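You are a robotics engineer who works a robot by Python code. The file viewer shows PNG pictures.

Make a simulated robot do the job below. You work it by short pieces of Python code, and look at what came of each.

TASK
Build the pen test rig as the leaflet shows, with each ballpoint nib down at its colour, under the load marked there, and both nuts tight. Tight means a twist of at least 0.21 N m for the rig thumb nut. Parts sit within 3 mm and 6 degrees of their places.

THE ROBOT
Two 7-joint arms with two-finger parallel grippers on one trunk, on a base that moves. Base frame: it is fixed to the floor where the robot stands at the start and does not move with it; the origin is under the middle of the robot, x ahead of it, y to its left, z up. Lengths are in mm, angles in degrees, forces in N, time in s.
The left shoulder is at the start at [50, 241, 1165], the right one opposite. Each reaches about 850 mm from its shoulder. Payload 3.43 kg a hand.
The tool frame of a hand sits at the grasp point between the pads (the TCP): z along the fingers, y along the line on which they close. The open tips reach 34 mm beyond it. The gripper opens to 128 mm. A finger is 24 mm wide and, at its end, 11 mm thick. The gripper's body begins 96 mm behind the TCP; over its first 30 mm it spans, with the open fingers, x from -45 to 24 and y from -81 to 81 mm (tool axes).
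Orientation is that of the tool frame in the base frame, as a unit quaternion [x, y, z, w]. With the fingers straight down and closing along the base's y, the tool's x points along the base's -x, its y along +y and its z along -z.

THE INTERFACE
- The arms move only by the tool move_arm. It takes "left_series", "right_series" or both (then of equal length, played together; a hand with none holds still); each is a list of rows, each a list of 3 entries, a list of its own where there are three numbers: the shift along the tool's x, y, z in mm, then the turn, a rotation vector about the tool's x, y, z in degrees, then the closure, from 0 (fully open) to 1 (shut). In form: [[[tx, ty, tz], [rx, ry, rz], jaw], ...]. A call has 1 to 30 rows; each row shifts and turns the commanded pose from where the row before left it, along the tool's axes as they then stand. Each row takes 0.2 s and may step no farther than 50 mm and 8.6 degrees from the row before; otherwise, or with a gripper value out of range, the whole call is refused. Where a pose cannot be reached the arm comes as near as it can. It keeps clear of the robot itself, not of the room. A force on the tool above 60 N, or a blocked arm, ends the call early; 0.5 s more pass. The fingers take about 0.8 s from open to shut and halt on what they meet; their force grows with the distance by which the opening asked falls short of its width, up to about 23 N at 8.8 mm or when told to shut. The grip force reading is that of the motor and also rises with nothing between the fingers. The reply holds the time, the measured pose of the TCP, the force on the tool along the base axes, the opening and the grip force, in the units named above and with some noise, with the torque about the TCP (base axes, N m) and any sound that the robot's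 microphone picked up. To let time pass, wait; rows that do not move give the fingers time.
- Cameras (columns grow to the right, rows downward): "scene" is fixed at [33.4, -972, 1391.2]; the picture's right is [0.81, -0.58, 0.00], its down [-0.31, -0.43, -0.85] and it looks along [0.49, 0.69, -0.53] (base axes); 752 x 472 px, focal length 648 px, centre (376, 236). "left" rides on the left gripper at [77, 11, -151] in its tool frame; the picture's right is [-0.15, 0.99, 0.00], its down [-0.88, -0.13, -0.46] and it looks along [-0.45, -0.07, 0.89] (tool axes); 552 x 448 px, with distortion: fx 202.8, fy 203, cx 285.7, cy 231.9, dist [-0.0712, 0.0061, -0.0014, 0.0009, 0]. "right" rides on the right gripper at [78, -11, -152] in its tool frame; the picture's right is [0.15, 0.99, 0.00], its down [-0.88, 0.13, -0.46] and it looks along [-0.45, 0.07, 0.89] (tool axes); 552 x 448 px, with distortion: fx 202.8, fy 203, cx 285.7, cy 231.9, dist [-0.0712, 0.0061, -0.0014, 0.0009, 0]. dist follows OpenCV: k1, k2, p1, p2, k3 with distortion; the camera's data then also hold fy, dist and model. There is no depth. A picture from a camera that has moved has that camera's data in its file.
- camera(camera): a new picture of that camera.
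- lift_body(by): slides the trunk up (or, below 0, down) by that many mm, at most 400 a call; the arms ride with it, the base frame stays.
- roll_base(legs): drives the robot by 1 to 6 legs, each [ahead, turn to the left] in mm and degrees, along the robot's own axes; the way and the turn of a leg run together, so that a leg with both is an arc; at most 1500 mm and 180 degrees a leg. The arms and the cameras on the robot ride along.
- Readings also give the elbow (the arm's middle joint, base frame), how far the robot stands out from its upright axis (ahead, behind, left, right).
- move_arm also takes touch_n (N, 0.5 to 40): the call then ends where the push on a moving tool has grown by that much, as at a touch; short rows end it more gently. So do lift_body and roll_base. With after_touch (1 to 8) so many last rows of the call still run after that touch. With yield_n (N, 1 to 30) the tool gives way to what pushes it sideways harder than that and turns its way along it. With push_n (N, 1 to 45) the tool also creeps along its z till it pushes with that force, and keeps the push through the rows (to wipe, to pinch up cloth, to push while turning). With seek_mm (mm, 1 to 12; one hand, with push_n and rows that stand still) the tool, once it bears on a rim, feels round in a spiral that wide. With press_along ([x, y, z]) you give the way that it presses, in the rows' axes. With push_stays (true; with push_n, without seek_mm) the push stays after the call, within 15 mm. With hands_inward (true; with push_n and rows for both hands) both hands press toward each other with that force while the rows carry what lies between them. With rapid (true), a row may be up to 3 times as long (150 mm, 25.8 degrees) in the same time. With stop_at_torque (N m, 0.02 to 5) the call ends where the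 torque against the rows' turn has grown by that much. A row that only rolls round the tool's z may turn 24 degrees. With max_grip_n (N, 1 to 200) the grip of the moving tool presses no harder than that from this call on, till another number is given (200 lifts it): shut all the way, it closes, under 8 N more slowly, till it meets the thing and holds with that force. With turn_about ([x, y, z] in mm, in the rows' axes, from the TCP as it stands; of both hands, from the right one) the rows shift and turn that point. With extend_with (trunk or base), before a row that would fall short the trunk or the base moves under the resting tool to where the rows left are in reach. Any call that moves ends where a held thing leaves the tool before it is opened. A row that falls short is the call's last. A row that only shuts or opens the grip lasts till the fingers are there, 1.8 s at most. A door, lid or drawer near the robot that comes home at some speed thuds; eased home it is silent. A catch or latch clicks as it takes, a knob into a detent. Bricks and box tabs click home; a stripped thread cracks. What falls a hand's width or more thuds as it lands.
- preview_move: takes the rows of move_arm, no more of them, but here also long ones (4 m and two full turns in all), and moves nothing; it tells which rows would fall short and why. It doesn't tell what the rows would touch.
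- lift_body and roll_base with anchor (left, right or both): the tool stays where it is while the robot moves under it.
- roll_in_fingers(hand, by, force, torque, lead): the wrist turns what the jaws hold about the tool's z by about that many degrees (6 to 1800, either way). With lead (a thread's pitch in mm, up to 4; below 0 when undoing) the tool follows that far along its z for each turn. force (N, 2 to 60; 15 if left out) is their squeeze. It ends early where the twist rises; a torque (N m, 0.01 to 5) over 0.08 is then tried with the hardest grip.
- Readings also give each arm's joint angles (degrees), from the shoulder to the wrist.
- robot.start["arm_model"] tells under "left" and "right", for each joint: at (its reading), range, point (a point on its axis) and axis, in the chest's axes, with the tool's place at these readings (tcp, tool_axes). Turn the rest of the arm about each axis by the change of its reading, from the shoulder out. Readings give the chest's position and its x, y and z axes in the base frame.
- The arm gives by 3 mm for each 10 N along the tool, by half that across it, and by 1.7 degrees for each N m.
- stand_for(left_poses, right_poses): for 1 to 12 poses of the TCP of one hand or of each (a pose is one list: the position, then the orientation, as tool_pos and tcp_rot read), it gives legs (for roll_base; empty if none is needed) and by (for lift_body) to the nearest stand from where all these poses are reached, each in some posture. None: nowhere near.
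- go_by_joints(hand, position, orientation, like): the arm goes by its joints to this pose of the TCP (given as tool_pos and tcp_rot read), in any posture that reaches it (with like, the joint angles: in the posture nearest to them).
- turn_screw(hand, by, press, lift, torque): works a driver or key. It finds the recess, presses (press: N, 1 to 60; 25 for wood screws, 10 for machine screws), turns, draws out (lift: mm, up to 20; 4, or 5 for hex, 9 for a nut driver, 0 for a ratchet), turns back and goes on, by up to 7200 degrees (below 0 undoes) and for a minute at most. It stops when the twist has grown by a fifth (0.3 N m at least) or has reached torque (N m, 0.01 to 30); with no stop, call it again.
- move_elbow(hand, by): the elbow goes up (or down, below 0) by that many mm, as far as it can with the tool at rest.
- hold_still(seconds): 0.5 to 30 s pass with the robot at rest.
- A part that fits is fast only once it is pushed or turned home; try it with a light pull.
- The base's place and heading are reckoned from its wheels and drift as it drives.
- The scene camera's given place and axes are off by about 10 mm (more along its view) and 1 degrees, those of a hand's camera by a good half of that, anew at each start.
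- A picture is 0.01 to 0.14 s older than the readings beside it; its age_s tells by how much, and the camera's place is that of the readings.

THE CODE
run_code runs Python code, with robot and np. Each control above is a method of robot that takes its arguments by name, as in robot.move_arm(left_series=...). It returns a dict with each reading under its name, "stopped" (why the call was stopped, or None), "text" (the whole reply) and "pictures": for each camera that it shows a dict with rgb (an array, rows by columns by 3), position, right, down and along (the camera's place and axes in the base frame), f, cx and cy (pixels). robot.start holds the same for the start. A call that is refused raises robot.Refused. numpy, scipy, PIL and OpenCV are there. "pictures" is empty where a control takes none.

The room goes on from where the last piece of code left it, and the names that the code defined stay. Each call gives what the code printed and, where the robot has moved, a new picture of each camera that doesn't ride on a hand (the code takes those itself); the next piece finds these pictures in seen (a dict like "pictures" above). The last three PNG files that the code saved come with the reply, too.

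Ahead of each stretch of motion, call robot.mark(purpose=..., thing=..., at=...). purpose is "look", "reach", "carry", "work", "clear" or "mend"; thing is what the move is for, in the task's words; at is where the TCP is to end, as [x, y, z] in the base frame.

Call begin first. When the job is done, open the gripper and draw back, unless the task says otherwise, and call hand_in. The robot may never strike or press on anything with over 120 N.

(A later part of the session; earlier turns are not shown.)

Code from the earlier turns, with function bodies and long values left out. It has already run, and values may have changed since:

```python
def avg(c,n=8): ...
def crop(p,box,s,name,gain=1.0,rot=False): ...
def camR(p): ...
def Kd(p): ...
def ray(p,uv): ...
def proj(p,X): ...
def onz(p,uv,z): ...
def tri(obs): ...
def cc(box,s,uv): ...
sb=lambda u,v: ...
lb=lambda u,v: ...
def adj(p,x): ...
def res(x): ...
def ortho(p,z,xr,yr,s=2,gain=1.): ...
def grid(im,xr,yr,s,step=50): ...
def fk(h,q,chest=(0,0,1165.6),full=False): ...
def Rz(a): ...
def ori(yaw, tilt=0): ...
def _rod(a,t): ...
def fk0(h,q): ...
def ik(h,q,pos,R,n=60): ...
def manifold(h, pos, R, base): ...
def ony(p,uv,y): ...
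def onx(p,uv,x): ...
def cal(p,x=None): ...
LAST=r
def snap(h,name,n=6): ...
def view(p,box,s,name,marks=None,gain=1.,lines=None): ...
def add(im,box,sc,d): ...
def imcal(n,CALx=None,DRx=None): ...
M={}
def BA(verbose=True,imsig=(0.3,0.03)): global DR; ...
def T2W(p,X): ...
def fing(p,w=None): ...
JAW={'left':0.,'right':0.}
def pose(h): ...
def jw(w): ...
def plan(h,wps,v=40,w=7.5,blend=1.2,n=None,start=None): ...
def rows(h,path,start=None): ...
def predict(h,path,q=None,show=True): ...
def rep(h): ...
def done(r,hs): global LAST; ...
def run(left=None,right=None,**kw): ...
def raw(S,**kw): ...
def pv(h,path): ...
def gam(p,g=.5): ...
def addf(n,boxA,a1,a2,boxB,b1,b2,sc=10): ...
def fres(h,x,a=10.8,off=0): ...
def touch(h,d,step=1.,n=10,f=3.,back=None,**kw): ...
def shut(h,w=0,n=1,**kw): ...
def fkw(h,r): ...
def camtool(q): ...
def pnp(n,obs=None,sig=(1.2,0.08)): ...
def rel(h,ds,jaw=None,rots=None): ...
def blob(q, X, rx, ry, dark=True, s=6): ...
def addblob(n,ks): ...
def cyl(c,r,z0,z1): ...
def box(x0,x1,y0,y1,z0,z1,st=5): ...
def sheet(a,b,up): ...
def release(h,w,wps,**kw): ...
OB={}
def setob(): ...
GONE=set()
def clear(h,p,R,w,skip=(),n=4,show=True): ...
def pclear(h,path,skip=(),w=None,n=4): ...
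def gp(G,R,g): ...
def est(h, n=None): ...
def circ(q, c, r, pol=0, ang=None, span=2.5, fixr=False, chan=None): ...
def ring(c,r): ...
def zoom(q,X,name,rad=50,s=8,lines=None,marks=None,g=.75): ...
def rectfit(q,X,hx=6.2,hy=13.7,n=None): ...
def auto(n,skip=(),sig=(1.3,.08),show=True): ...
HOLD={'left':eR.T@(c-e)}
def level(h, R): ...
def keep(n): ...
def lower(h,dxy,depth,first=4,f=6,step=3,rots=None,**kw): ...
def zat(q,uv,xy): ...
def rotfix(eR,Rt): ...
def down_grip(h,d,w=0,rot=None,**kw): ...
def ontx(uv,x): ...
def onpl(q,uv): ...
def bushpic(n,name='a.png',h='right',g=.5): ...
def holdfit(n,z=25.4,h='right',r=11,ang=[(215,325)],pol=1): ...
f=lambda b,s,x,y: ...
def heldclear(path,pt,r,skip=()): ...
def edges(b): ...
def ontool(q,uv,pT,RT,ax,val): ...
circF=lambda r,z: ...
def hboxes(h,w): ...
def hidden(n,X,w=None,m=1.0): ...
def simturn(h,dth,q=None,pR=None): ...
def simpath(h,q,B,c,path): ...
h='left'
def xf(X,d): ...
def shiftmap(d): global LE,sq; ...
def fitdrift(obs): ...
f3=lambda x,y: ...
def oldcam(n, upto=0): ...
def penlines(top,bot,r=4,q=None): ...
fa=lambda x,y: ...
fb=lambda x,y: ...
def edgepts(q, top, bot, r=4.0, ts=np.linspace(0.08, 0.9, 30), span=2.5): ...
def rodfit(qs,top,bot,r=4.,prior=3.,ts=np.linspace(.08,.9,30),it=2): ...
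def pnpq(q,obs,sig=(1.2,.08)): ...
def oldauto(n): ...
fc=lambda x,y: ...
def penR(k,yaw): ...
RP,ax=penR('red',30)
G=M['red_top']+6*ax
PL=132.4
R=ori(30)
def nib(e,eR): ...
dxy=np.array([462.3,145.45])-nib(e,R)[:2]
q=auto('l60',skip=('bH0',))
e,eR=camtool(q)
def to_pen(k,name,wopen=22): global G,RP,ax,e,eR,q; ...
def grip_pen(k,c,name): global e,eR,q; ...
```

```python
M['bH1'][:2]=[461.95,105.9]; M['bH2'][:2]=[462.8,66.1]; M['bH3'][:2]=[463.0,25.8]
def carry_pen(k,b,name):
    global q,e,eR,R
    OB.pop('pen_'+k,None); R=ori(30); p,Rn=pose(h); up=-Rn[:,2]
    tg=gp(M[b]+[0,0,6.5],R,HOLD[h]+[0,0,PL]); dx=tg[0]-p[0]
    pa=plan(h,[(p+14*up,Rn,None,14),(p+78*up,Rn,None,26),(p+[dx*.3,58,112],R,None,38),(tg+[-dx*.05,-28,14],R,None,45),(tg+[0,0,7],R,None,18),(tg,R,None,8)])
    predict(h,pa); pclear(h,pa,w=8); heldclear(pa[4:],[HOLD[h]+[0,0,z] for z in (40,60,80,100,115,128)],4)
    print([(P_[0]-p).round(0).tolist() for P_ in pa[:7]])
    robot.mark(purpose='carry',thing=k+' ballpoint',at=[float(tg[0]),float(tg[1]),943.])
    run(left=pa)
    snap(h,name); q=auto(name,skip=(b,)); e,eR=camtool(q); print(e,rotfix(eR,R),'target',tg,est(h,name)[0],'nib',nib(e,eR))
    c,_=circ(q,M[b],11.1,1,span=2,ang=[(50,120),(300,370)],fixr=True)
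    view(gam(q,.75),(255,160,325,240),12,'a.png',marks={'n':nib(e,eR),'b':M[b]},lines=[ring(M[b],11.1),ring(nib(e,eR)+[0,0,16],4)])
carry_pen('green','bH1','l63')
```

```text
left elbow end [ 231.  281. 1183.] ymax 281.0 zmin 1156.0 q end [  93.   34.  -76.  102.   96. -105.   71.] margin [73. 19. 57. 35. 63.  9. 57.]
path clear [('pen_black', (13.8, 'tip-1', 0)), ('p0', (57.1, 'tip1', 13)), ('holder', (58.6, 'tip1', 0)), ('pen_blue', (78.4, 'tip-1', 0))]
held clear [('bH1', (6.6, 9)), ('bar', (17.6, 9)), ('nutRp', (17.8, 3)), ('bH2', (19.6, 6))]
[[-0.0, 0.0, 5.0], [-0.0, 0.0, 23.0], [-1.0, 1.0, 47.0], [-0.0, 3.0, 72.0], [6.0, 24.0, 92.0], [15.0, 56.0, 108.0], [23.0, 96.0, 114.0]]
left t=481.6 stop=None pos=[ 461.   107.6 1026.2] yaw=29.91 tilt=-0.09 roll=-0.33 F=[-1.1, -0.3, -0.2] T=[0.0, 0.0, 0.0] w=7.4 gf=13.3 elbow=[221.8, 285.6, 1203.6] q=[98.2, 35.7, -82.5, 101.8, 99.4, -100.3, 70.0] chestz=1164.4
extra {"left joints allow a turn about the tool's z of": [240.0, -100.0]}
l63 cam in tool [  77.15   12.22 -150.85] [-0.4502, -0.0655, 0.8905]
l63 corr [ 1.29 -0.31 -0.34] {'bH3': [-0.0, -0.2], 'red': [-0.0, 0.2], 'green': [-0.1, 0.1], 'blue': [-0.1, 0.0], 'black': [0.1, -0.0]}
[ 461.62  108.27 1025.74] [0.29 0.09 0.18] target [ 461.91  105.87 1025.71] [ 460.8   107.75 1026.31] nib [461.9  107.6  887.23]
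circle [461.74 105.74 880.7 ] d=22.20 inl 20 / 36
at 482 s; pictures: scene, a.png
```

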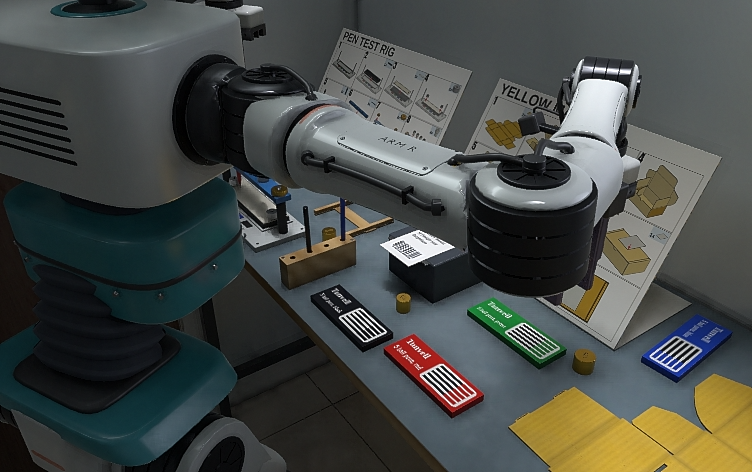

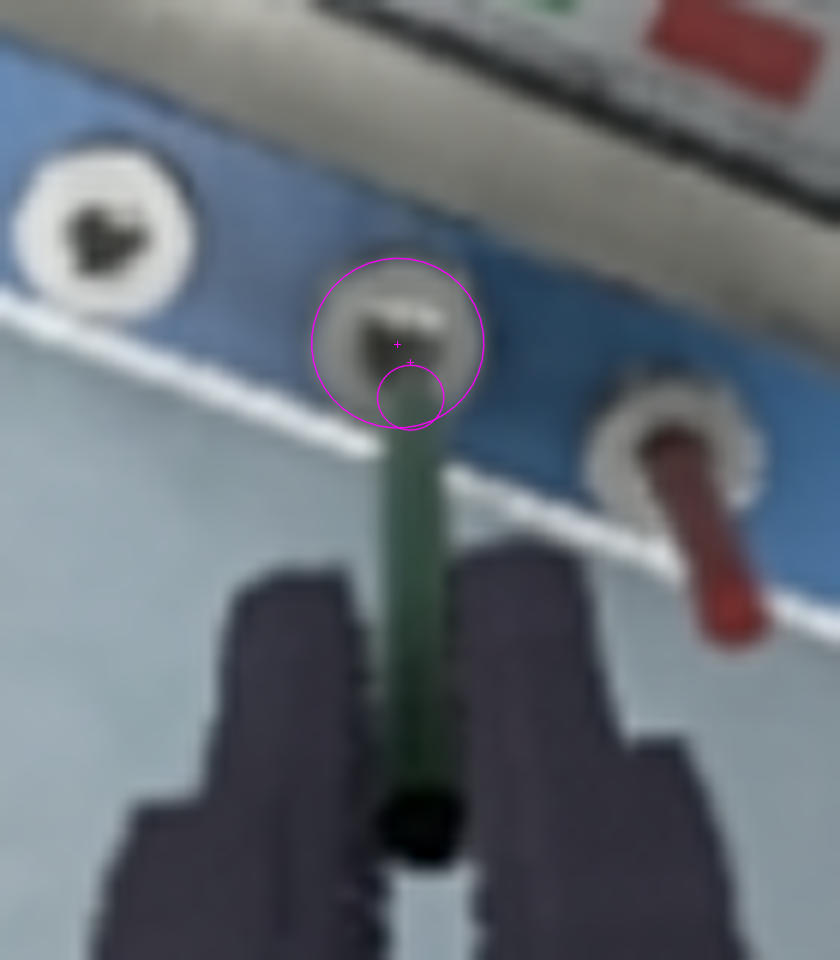

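```python
def insert_pen(b,name,off=(0,0)):
    global q,e,eR
    dxy=M[b][:2]+off-nib(e,R)[:2]; depth=nib(e,R)[2]-804.5+3; print(dxy,depth)
    r=lower(h,dxy,depth,first=2,f=3,step=5,rots=[rotfix(eR,R)])
    snap(h,name); q=auto(name,skip=(b,)); e,eR=camtool(q); print(e,rotfix(eR,R),est(h,name)[0],'nib',nib(e,eR))
    view(gam(q,.6),(235,140,345,250),8,'a.png',marks={'n':nib(e,eR)},lines=[ring(M[b],11.1)])
insert_pen('bH1','l64')
```

```text
[ 0.28 -2.4 ] 85.72669007663922
left t=485.9 stop=stopped in row 18 (left hand): the force on the tool changed by as much as was asked; the commanded pose now lies on the row's line, as far along as the tool got pos=[461.5 106.  943.1] yaw=30.02 tilt=-0.30 roll=0.20 F=[-0.9, 0.9, 0.3] T=[0.03, 0.05, -0.01] w=7.4 gf=13.0 elbow=[221.8, 286.1, 1167.2] q=[90.1, 36.5, -87.5, 104.5, 91.0, -92.7, 70.8] chestz=1165.4
extra {"left joints allow a turn about the tool's z of": [240.0, -100.0], 'stopped in row 18 (left hand)': "the force on the tool changed by as much as was asked; the commanded pose now lies on the row's line, as far along as the tool got"}
l64 cam in tool [  76.52   12.98 -150.85] [-0.4503, -0.0686, 0.8902]
l64 corr [-0.15 -1.19 -0.22] {'scr_FL': [0.1, -0.2], 'scr_FR': [-0.0, 0.1], 'bH2': [-0.3, -0.1], 'bH3': [0.0, -0.5], 'red': [0.2, 0.2], 'green': [-0.1, 0.2], 'blue': [-0.1, 0.1], 'black': [0.1, 0.0]}
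[461.05 106.43 942.8 ] [ 0.06 -0.28  0.08] [460.97 106.26 943.31] nib [460.43 106.3  804.29]
at 486 s; pictures: scene, a.png
```

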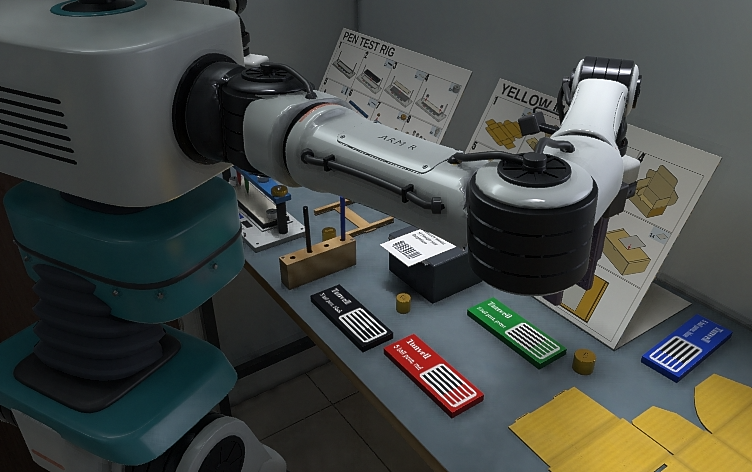

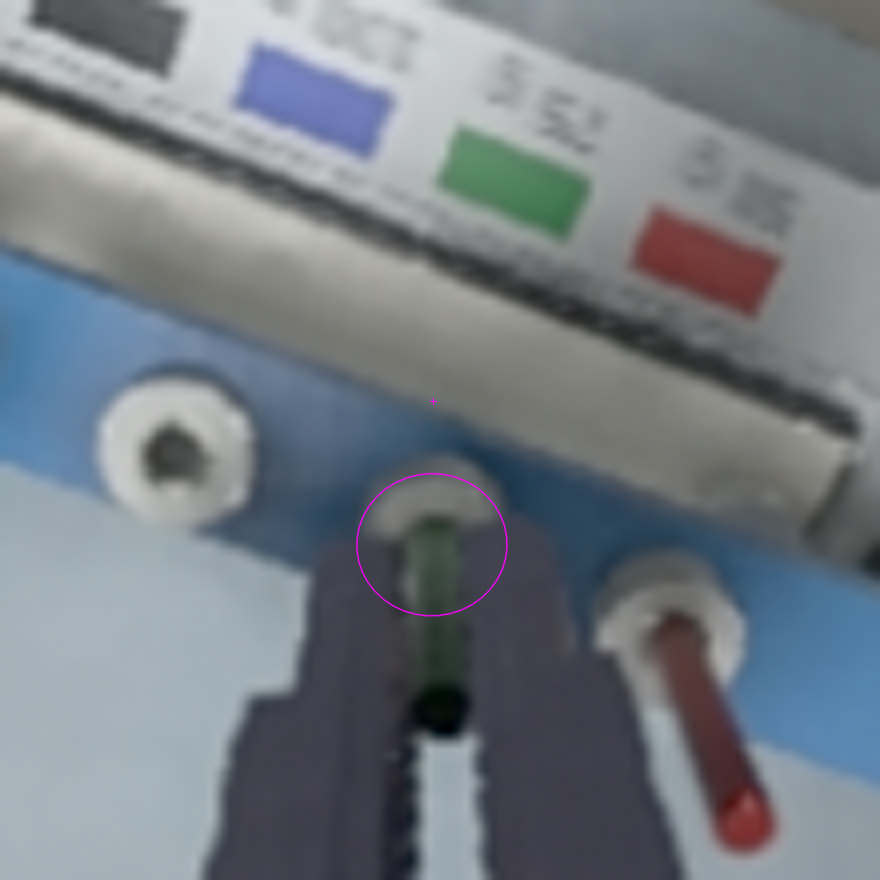

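```python
GONE.add('bH1'); OB['p1']=cyl(M['H1'],4.5,805,937)
c=to_pen('blue','l65')
```

```text
path clear [('p1', (5.8, 'tip-1', 0)), ('p0', (9.9, 'tip1', 0)), ('pen_blue', (13.9, 'tip1', 10)), ('bH1', (37.8, 'tip-1', 0))]
clear [('pen_black', (42.4, 'tip1')), ('holder', (53.6, 'tip-1')), ('label', (62.8, 'tip-1')), ('wC', (93.4, 'tip1'))]
left elbow end [ 370.   80. 1185.] ymax 285.0 zmin 1171.0 q end [ 94. -12. -88.  81.  94. -93.  95.] margin [75. 11. 59. 40. 68. 18. 77.]
left t=489.2 stop=None pos=[ 508.7 -181.4  959.7] yaw=30.13 tilt=0.05 roll=1.06 F=[0.0, -0.2, 0.4] T=[0.01, 0.0, -0.01] w=22.3 gf=0.1 elbow=[373.9, 79.7, 1183.8] q=[93.6, -11.9, -88.0, 81.1, 93.4, -92.9, 95.9] chestz=1165.1
extra {"left joints allow a turn about the tool's z of": [260.0, -80.0]}
l65 cam in tool [  76.15   11.22 -151.78] [-0.4508, -0.0662, 0.8902]
l65 corr [-0.31  0.29 -1.3 ] {'scr_FL': [0.4, 0.1], 'scr_FR': [0.3, 0.1], 'scr_BL': [-0.0, 0.1], 'bH2': [-0.9, -0.5], 'hs1': [0.1, -0.3], 'hs2': [0.0, 0.1], 'red': [0.0, -0.0], 'green': [-0.1, 0.1], 'blue': [-0.1, 0.1], 'black': [-0.0, 0.1]}
[ 509.15 -180.65  959.22] [-0.18  0.43  0.12] [ 509.34 -181.18  959.77]
circle [ 508.12 -179.58  912.1 ] d=7.23 inl 64 / 72
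box (np.int64(254), np.int64(177), np.int64(324), np.int64(247)) scale 12
at 489 s; pictures: scene, a.png
```

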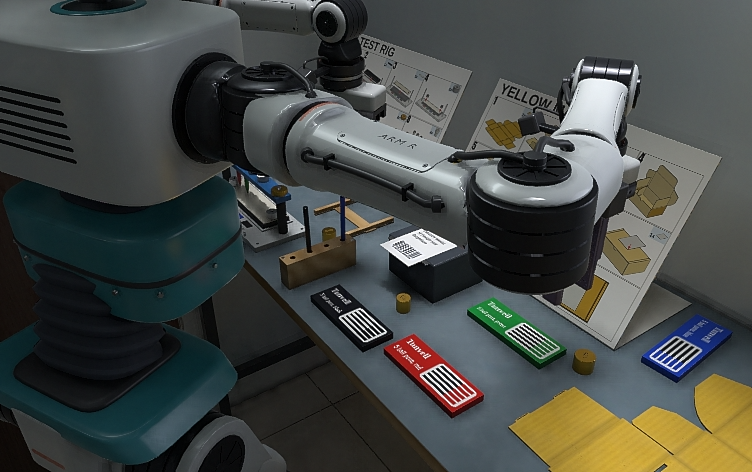

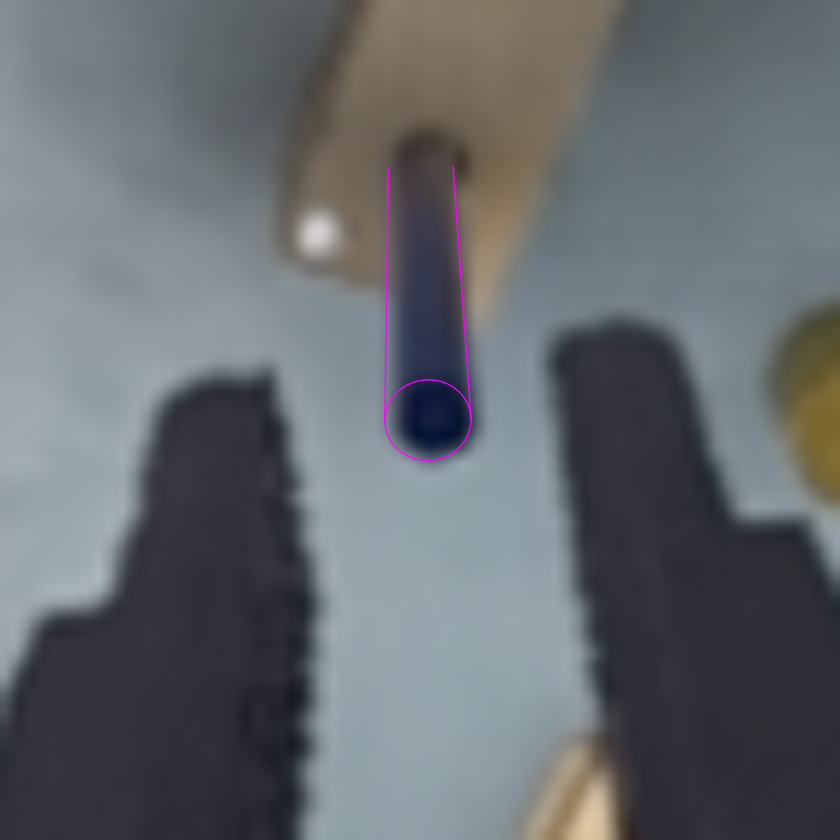

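```python
grip_pen('blue',np.array([508.2,-179.65,912.1]),'l66')
```

```text
[ -0.85   0.91 -41.12] [-0.18  0.43  0.12]
left t=491.7 stop=None pos=[ 508.3 -179.3  916. ] yaw=30.49 tilt=-0.42 roll=1.07 F=[-1.3, 0.0, -0.8] T=[-0.03, 0.01, 0.0] w=7.7 gf=13.8 elbow=[371.8, 80.9, 1159.6] q=[89.2, -11.5, -91.4, 81.5, 90.0, -89.6, 96.1] chestz=1165.1
extra {"left joints allow a turn about the tool's z of": [260.0, -70.0]}
l66 cam in tool [  75.78   11.06 -152.67] [-0.4497, -0.0674, 0.8906]
l66 corr [-0.64 -0.34 -0.33] {'scr_FR': [0.3, -0.0], 'wB': [-0.1, -0.1], 'hs1': [0.0, -0.0], 'red': [0.0, -0.1], 'green': [-0.2, -0.0], 'blue': [-0.2, 0.1], 'black': [0.0, 0.1]}
[ 508.8  -179.65  917.24] [ 0.25  0.   -0.26] [ 508.89 -179.53  916.93] top in tool [0.47 0.22 5.14]
at 492 s; pictures: scene, a.png
```

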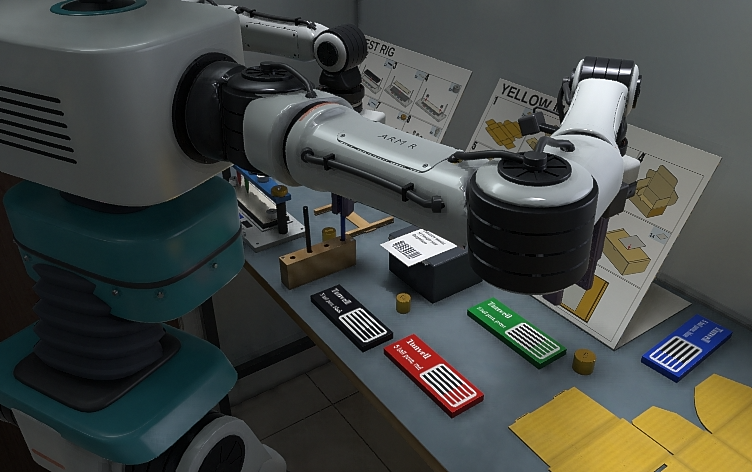

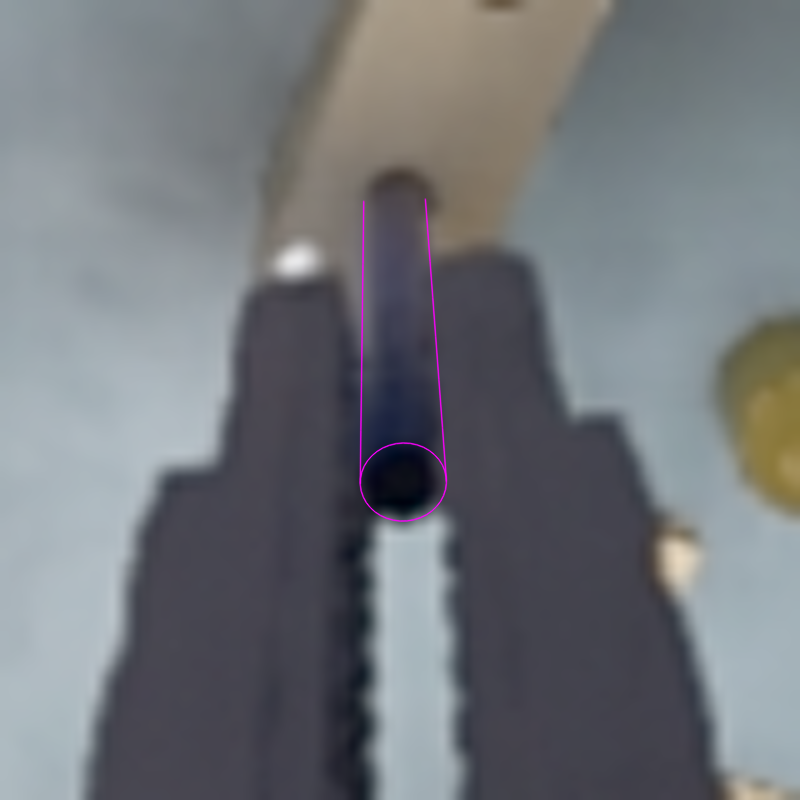

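```python
carry_pen('blue','bH2','l67')
```

```text
left elbow end [ 249.  267. 1195.] ymax 267.0 zmin 1163.0 q end [  95.   30.  -79.  103.   98. -102.   77.] margin [72. 11. 56. 41. 64. 12. 76.]
path clear [('pen_black', (44.4, 'tip1', 0)), ('p1', (56.1, 'tip1', 12)), ('holder', (57.2, 'tip-1', 0)), ('label', (71.5, 'tip-1', 0))]
held clear [('bH2', (6.6, 8)), ('postRp', (15.9, 3)), ('nutRp', (16.5, 3)), ('bar', (17.6, 8))]
[[0.0, -0.0, 6.0], [0.0, -0.0, 23.0], [1.0, -1.0, 48.0], [0.0, 2.0, 73.0], [-5.0, 24.0, 92.0], [-13.0, 57.0, 109.0], [-21.0, 97.0, 115.0]]
left t=494.6 stop=None pos=[ 463.1   65.9 1026.2] yaw=30.13 tilt=-0.08 roll=0.14 F=[1.4, 0.3, 0.3] T=[0.0, 0.05, 0.02] w=7.7 gf=14.0 elbow=[247.5, 264.7, 1209.4] q=[99.3, 30.2, -83.1, 102.8, 100.7, -99.5, 76.6] chestz=1162.4
extra {"left joints allow a turn about the tool's z of": [250.0, -100.0]}
l67 cam in tool [  74.43   12.34 -152.17] [-0.4507, -0.0692, 0.89]
l67 corr [-0.89 -1.5  -1.08] {'scr_FR': [0.4, -0.2], 'green': [-0.2, 0.1], 'blue': [-0.2, 0.0], 'black': [0.0, -0.1]}
[ 464.04   66.25 1026.3 ] [ 0.01 -0.08  0.15] target [ 463.21   66.34 1024.74] [ 463.6    66.54 1026.61] nib [463.44  65.99 888.76]
circle [464.02  66.6  880.7 ] d=22.20 inl 22 / 36
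at 495 s; pictures: scene, a.png
```

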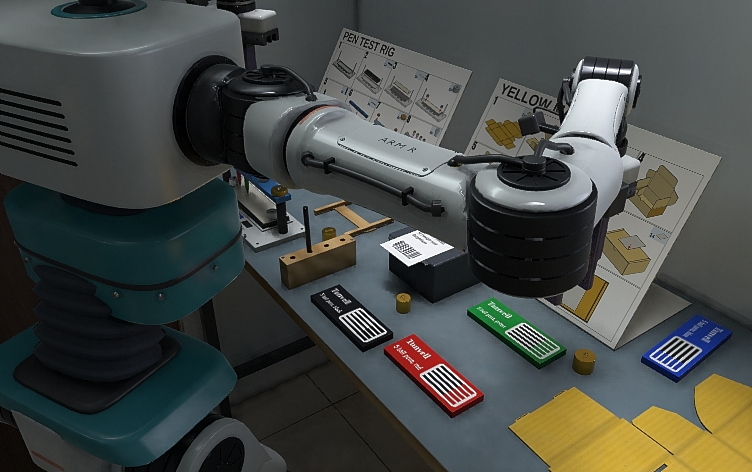

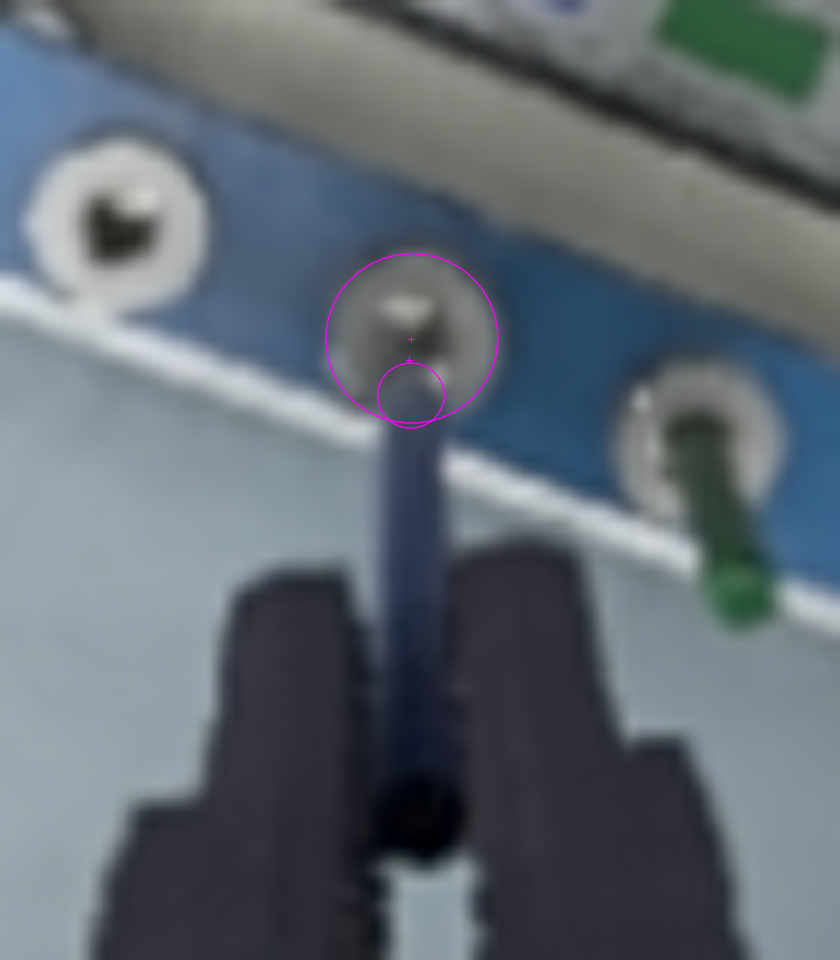

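```python
insert_pen('bH2','l68',off=(0.2,0))
```

```text
[-0.64  0.08] 87.26032294765378
left t=499.0 stop=stopped in row 19 (left hand): the force on the tool changed by as much as was asked; the commanded pose now lies on the row's line, as far along as the tool got pos=[464.3  65.3 942.4] yaw=30.13 tilt=-0.08 roll=0.14 F=[-0.2, 0.2, 0.8] T=[0.03, 0.0, -0.01] w=7.6 gf=13.8 elbow=[247.7, 273.5, 1171.2] q=[91.4, 31.3, -88.9, 105.7, 91.7, -91.6, 77.1] chestz=1163.0
extra {"left joints allow a turn about the tool's z of": [240.0, -90.0], 'stopped in row 19 (left hand)': "the force on the tool changed by as much as was asked; the commanded pose now lies on the row's line, as far along as the tool got"}
l68 cam in tool [  76.16   11.95 -150.86] [-0.4504, -0.0678, 0.8902]
l68 corr [-0.41 -0.07 -0.77] {'scr_FR': [0.2, 0.0], 'red': [0.1, 0.1], 'green': [-0.1, -0.1], 'blue': [-0.2, 0.0], 'black': [-0.0, -0.1]}
[464.29  66.19 941.51] [-0.1  -0.14  0.14] [464.08  65.69 942.3 ] nib [463.55  66.2  803.97]
at 499 s; pictures: scene, a.png
```

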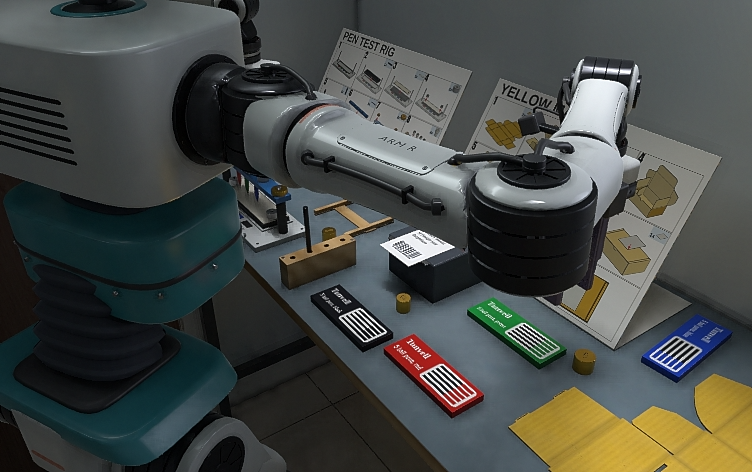

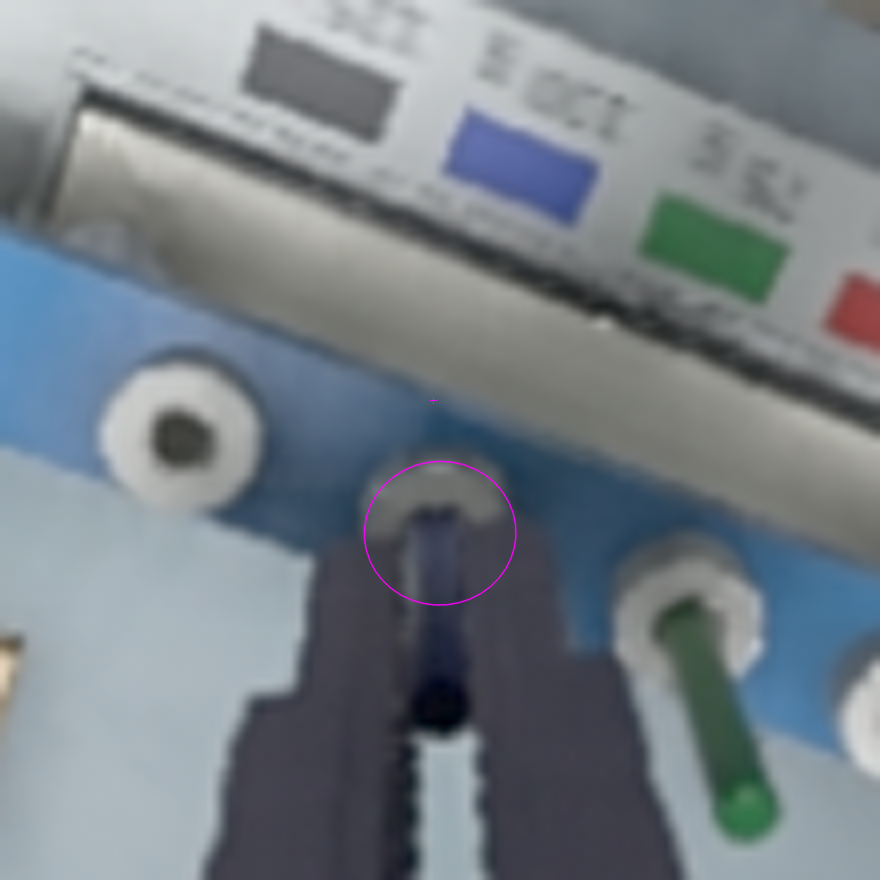

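```python
GONE.add('bH2'); OB['p2']=cyl(M['H2'],4.5,805,937)
c=to_pen('black','l69')
```

```text
path clear [('p2', (5.2, 'tip1', 0)), ('p1', (10.5, 'tip1', 0)), ('pen_black', (13.7, 'tip1', 9)), ('bH2', (36.9, 'tip1', 0))]
clear [('holder', (53.6, 'tip1')), ('label', (97.4, 'tip-1')), ('bar', (99.2, 'tip1')), ('nutRp', (101.3, 'tip1'))]
left elbow end [ 359.  117. 1190.] ymax 271.0 zmin 1175.0 q end [ 95.  -5. -88. 101.  94. -89. 109.] margin [74. 18. 59. 37. 66. 19. 63.]
left t=502.1 stop=None pos=[ 440.  -176.   956.5] yaw=30.13 tilt=0.29 roll=-1.14 F=[0.7, -0.2, -0.5] T=[0.0, -0.02, -0.02] w=22.2 gf=0.0 elbow=[359.8, 117.8, 1186.0] q=[94.3, -4.7, -87.8, 101.5, 93.8, -89.9, 109.1] chestz=1162.5
extra {"left joints allow a turn about the tool's z of": [280.0, -60.0]}
l69 cam in tool [  76.51   11.05 -152.43] [-0.451, -0.0685, 0.8899]
l69 corr [ 0.29  0.24 -0.65] {'scr_FR': [0.2, 0.0], 'green': [-0.1, -0.1], 'blue': [-0.1, -0.0], 'black': [-0.0, 0.1]}
[ 440.99 -175.86  957.37] [0.08 0.01 0.04] [ 440.37 -176.24  957.14]
circle [ 441.01 -176.62  912.1 ] d=6.61 inl 46 / 72
box (np.int64(254), np.int64(177), np.int64(324), np.int64(247)) scale 12
at 502 s; pictures: scene, a.png
```

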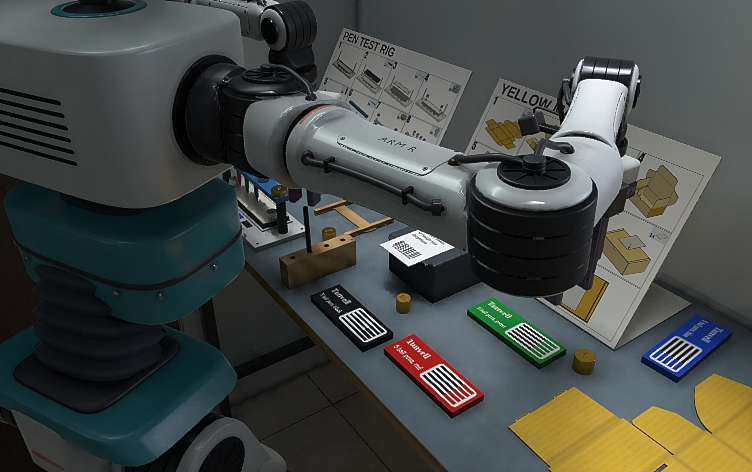

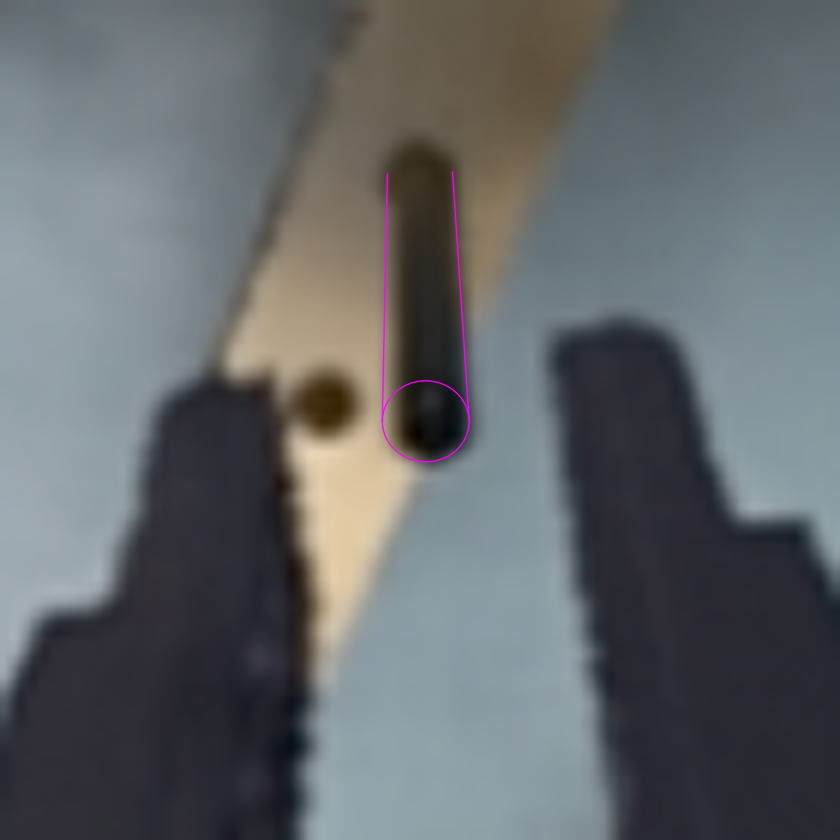

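```python
grip_pen('black',np.array([441.1,-176.9,912.1]),'l70')
if 6.8<LAST['left_grip_width']<8.4 and abs(HOLD[h][0])<2.5: carry_pen('black','bH3','l71')
```

```text
[  0.01  -0.95 -39.27] [0.08 0.01 0.04]
left t=504.4 stop=None pos=[ 440.3 -177.8  919.1] yaw=30.13 tilt=0.17 roll=-1.11 F=[-0.5, 0.2, 0.6] T=[0.01, 0.02, 0.04] w=7.3 gf=14.3 elbow=[361.7, 117.3, 1170.9] q=[92.1, -4.9, -92.7, 101.8, 90.8, -85.7, 109.4] chestz=1160.7
extra {"left joints allow a turn about the tool's z of": [280.0, -60.0]}
l70 cam in tool [  76.62   13.49 -150.22] [-0.4508, -0.0695, 0.8899]
l70 corr [ 0.45 -0.81  0.35] {'scr_FL': [0.1, 0.0], 'scr_FR': [-0.0, -0.0], 'wB': [-0.0, -0.1], 'green': [-0.0, 0.1], 'blue': [-0.1, 0.1], 'black': [0.1, 0.1]}
[ 440.28 -176.87  918.74] [ 0.16 -0.06  0.09] [ 440.05 -177.12  918.67] top in tool [-0.67 -0.28  6.65]
left elbow end [ 270.  249. 1205.] ymax 249.0 zmin 1174.0 q end [  98.   25.  -81.  104.  100. -100.   83.] margin [69. 18. 55. 40. 61. 14. 63.]
path clear [('p2', (57.7, 'tip1', 11)), ('holder', (60.3, 'tip1', 0)), ('p1', (79.0, 'tip1', 11)), ('label', (106.2, 'tip-1', 0))]
held clear [('bH3', (6.6, 7)), ('postRp', (14.0, 3)), ('bar', (17.6, 7)), ('nutRp', (19.6, 3))]
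[[-0.0, 0.0, 5.0], [-0.0, 0.0, 23.0], [-1.0, 1.0, 47.0], [-1.0, 3.0, 72.0], [2.0, 25.0, 92.0], [7.0, 58.0, 109.0], [12.0, 98.0, 115.0]]
left t=507.2 stop=None pos=[ 463.    26.9 1025.9] yaw=29.91 tilt=0.22 roll=-0.06 F=[-0.6, 0.5, 0.2] T=[0.02, -0.02, 0.01] w=7.2 gf=14.4 elbow=[267.2, 249.5, 1203.5] q=[97.4, 25.2, -80.5, 104.1, 99.5, -100.5, 82.8] chestz=1162.0
extra {"left joints allow a turn about the tool's z of": [250.0, -90.0]}
l71 cam in tool [  76.68   13.14 -150.81] [-0.4506, -0.0691, 0.89]
l71 corr [ 0.69 -0.91  0.11] {'hs1': [-0.1, 0.1], 'green': [0.0, -0.1], 'blue': [-0.1, 0.0], 'black': [0.2, -0.0]}
[ 463.22   27.51 1025.87] [-0.03  0.28  0.42] target [ 462.42   25.46 1026.25] [ 462.96   27.65 1025.44] nib [464.48  27.91 886.83]
circle [463.72  25.72 880.7 ] d=22.20 inl 15 / 36
at 507 s; pictures: scene, a.png
```

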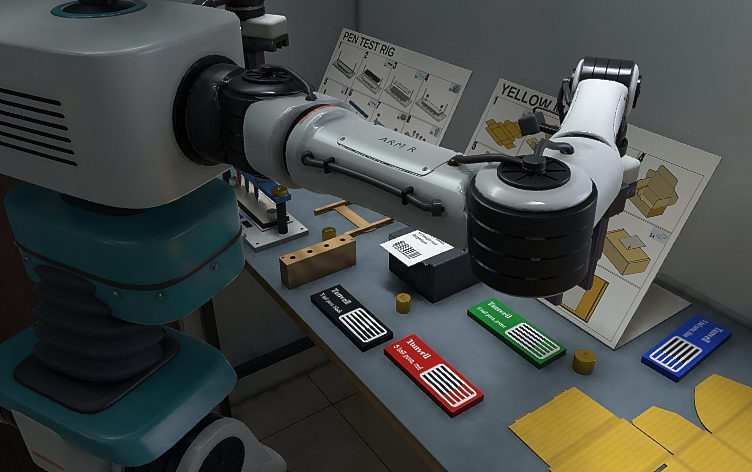

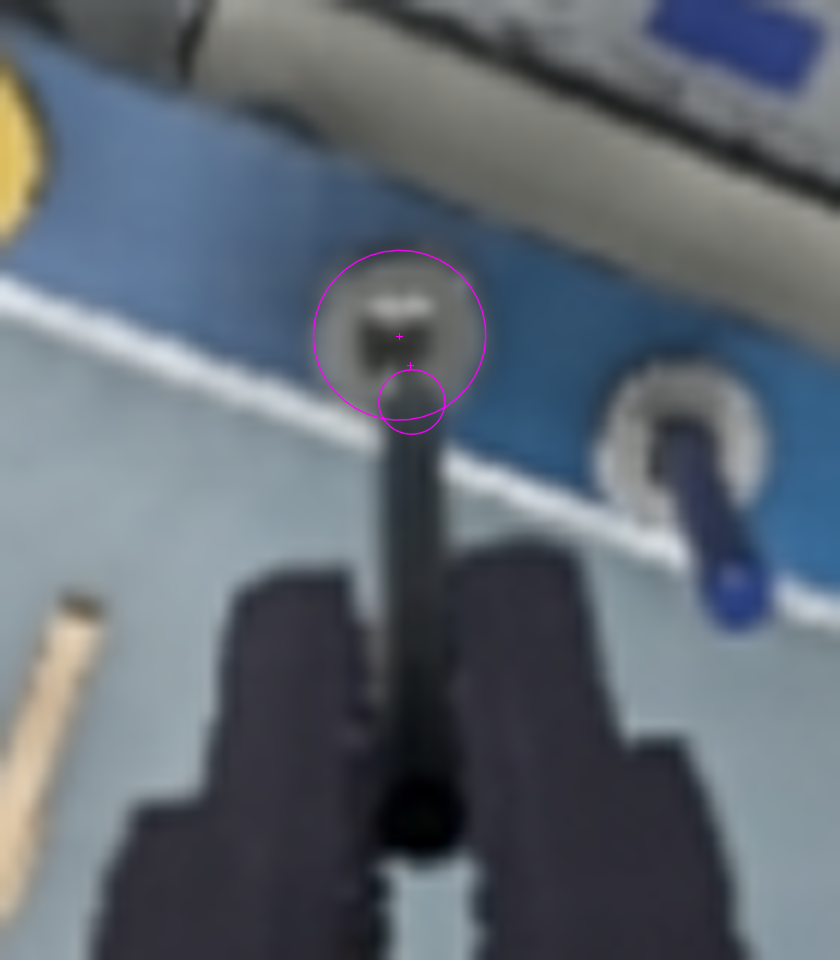

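```python
insert_pen('bH3','l72',off=(0.6,0.3))
```

```text
[-0.2  -1.75] 85.3205355008829
left t=511.5 stop=stopped in row 18 (left hand): the force on the tool changed by as much as was asked; the commanded pose now lies on the row's line, as far along as the tool got pos=[462.1  24.1 945.6] yaw=30.38 tilt=-0.28 roll=-0.16 F=[-0.2, 0.3, 0.1] T=[-0.03, 0.02, 0.0] w=7.3 gf=14.7 elbow=[266.7, 254.3, 1162.4] q=[89.4, 26.0, -86.5, 107.0, 90.6, -93.0, 83.9] chestz=1163.7
extra {"left joints allow a turn about the tool's z of": [250.0, -80.0], 'stopped in row 18 (left hand)': "the force on the tool changed by as much as was asked; the commanded pose now lies on the row's line, as far along as the tool got"}
l72 cam in tool [  78.26   11.29 -149.65] [-0.4535, -0.0673, 0.8888]
l72 corr [ 0.99  0.36 -0.37] {'scr_FL': [-0.1, 0.2], 'red': [0.1, -0.0], 'green': [-0.2, 0.0], 'blue': [-0.0, -0.1], 'black': [0.2, -0.0]}
[462.5   24.07 944.19] [ 0.21  0.05 -0.23] [461.72  23.82 944.4 ] nib [463.2   23.9  805.14]
at 511 s; pictures: scene, a.png
```

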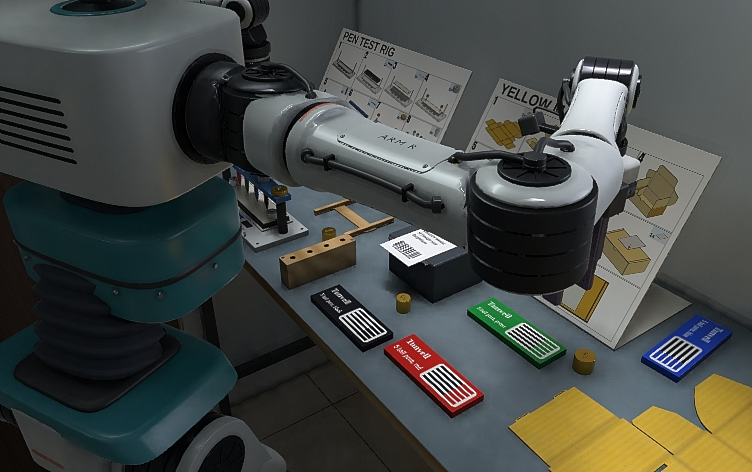

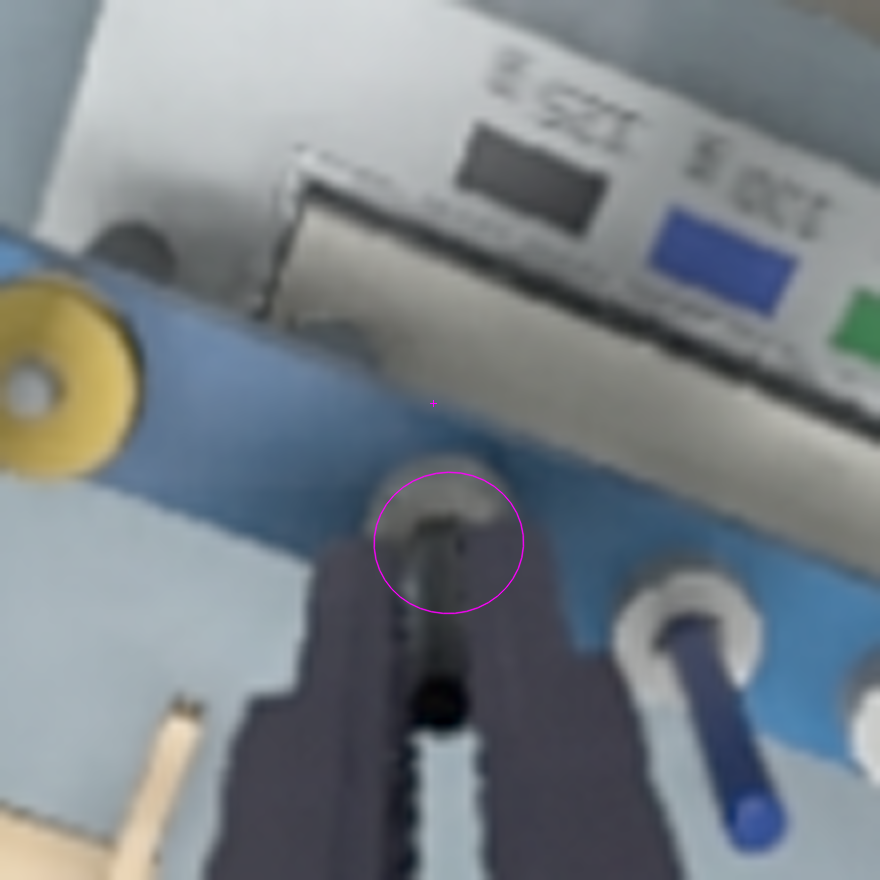

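```python
GONE.add('bH3'); OB['p3']=cyl(M['H3'],4.5,805,937)
RR_=ori(-90); GR=gp(M['wD'],RR_,[0,0,19.3]); clear('right',GR,RR_,42,skip=('wD','table'))
pr_=plan('right',[(GR+[-4,3,60],RR_,42,35),(GR+[0,0,32],RR_,42,20)]); predict('right',pr_)
p,Rn=pose('left'); JAW['left']=jw(24)
pl_=plan('left',[(p+[0,0,44],Rn,24,25),(p+[0,22,58],ori(30),28,25)]); predict('left',pl_); pclear('left',pl_)
robot.mark(purpose='reach',thing='125 g load',at=GR.tolist())
raw({'left':[[[0,0,0],[0,0,0],jw(24)]]*2+rows('left',pl_),'right':rows('right',pr_)},max_grip_n=200)
snap('left','l73'); ql=auto('l73'); snap('right','r27'); q=auto('r27',skip=('wD',)); e,eR=camtool(q); print(e,rotfix(eR,RR_),est('right','r27')[0])
c,rr=circ(q,M['wD'],13.7,0)
zoom(q,M['wD'],'b.png',rad=40,s=10,g=.7,lines=[ring(c,rr)])
L=[]
for k in range(4): t=np.r_[M[f'bH{k}'][:2],936.9]; L+=penlines(t,M[f'bH{k}'],q=ql)
view(gam(ql,.7),(240,150,420,290),7,'a.png',lines=L)
```

```text
clear [('leaflet2', (37.2, 'tip1')), ('label', (164.5, 'cam')), ('wB', (221.7, 'cam')), ('holder', (323.4, 'cam'))]
right elbow end [ 377. -708. 1170.] ymax -708.0 zmin 1170.0 q end [ 81. 104. -97. 105. -92.  74. -62.] margin [ 85.  37.  50.  29.  72.  26. 110.]
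left elbow end [ 258.  261. 1191.] ymax 261.0 zmin 1167.0 q end [ 95.  28. -82. 105.  97. -99.  80.] margin [75. 49. 61. 37. 67. 16. 88.]
path clear [('p3', (6.2, 'tip1', 0)), ('p2', (11.1, 'tip1', 0)), ('bH3', (37.5, 'tip1', 0)), ('bH2', (37.7, 'tip1', 0))]
left t=513.2 stop=None pos=[ 461.6   46.3 1002.3] yaw=29.80 tilt=0.20 roll=0.30 F=[0.3, 0.7, 0.4] T=[-0.01, 0.0, -0.02] w=28.5 gf=0.0 elbow=[257.7, 259.5, 1191.8] q=[94.5, 28.1, -81.8, 105.2, 96.5, -99.1, 80.4] chestz=1163.8
right t=513.2 stop=None pos=[ 642.7 -589.7  853.6] yaw=-90.16 tilt=-0.16 roll=-0.00 F=[-0.3, 0.3, -0.4] T=[-0.02, 0.0, 0.03] w=42.6 gf=0.1 elbow=[380.0, -706.5, 1176.6] q=[78.5, 104.2, -95.0, 104.9, -91.3, 73.7, -61.8] chestz=1163.8
extra {"left joints allow a turn about the tool's z of": [250.0, -90.0], "right joints allow a turn about the tool's z of": [230.0, -110.0]}
l73 cam in tool [  76.59   12.23 -151.8 ] [-0.4492, -0.0671, 0.8909]
l73 corr [ 0.69 -0.96  0.2 ] {'hs1': [0.0, -0.2], 'red': [-0.0, 0.1], 'green': [-0.1, -0.0], 'blue': [-0.1, 0.2], 'black': [0.1, -0.0]}
r27 cam in tool [  77.7   -12.12 -152.08] [-0.4509, 0.0644, 0.8902]
no landmarks
[ 641.36 -589.84  853.58] [-0.22 -0.12  0.09] [ 641.8  -589.66  853.28]
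circle [ 641.52 -589.7   801.68] d=27.77 inl 57 / 72
box (np.int64(245), np.int64(172), np.int64(325), np.int64(252)) scale 10
at 513 s; pictures: scene, b.png, a.png
```

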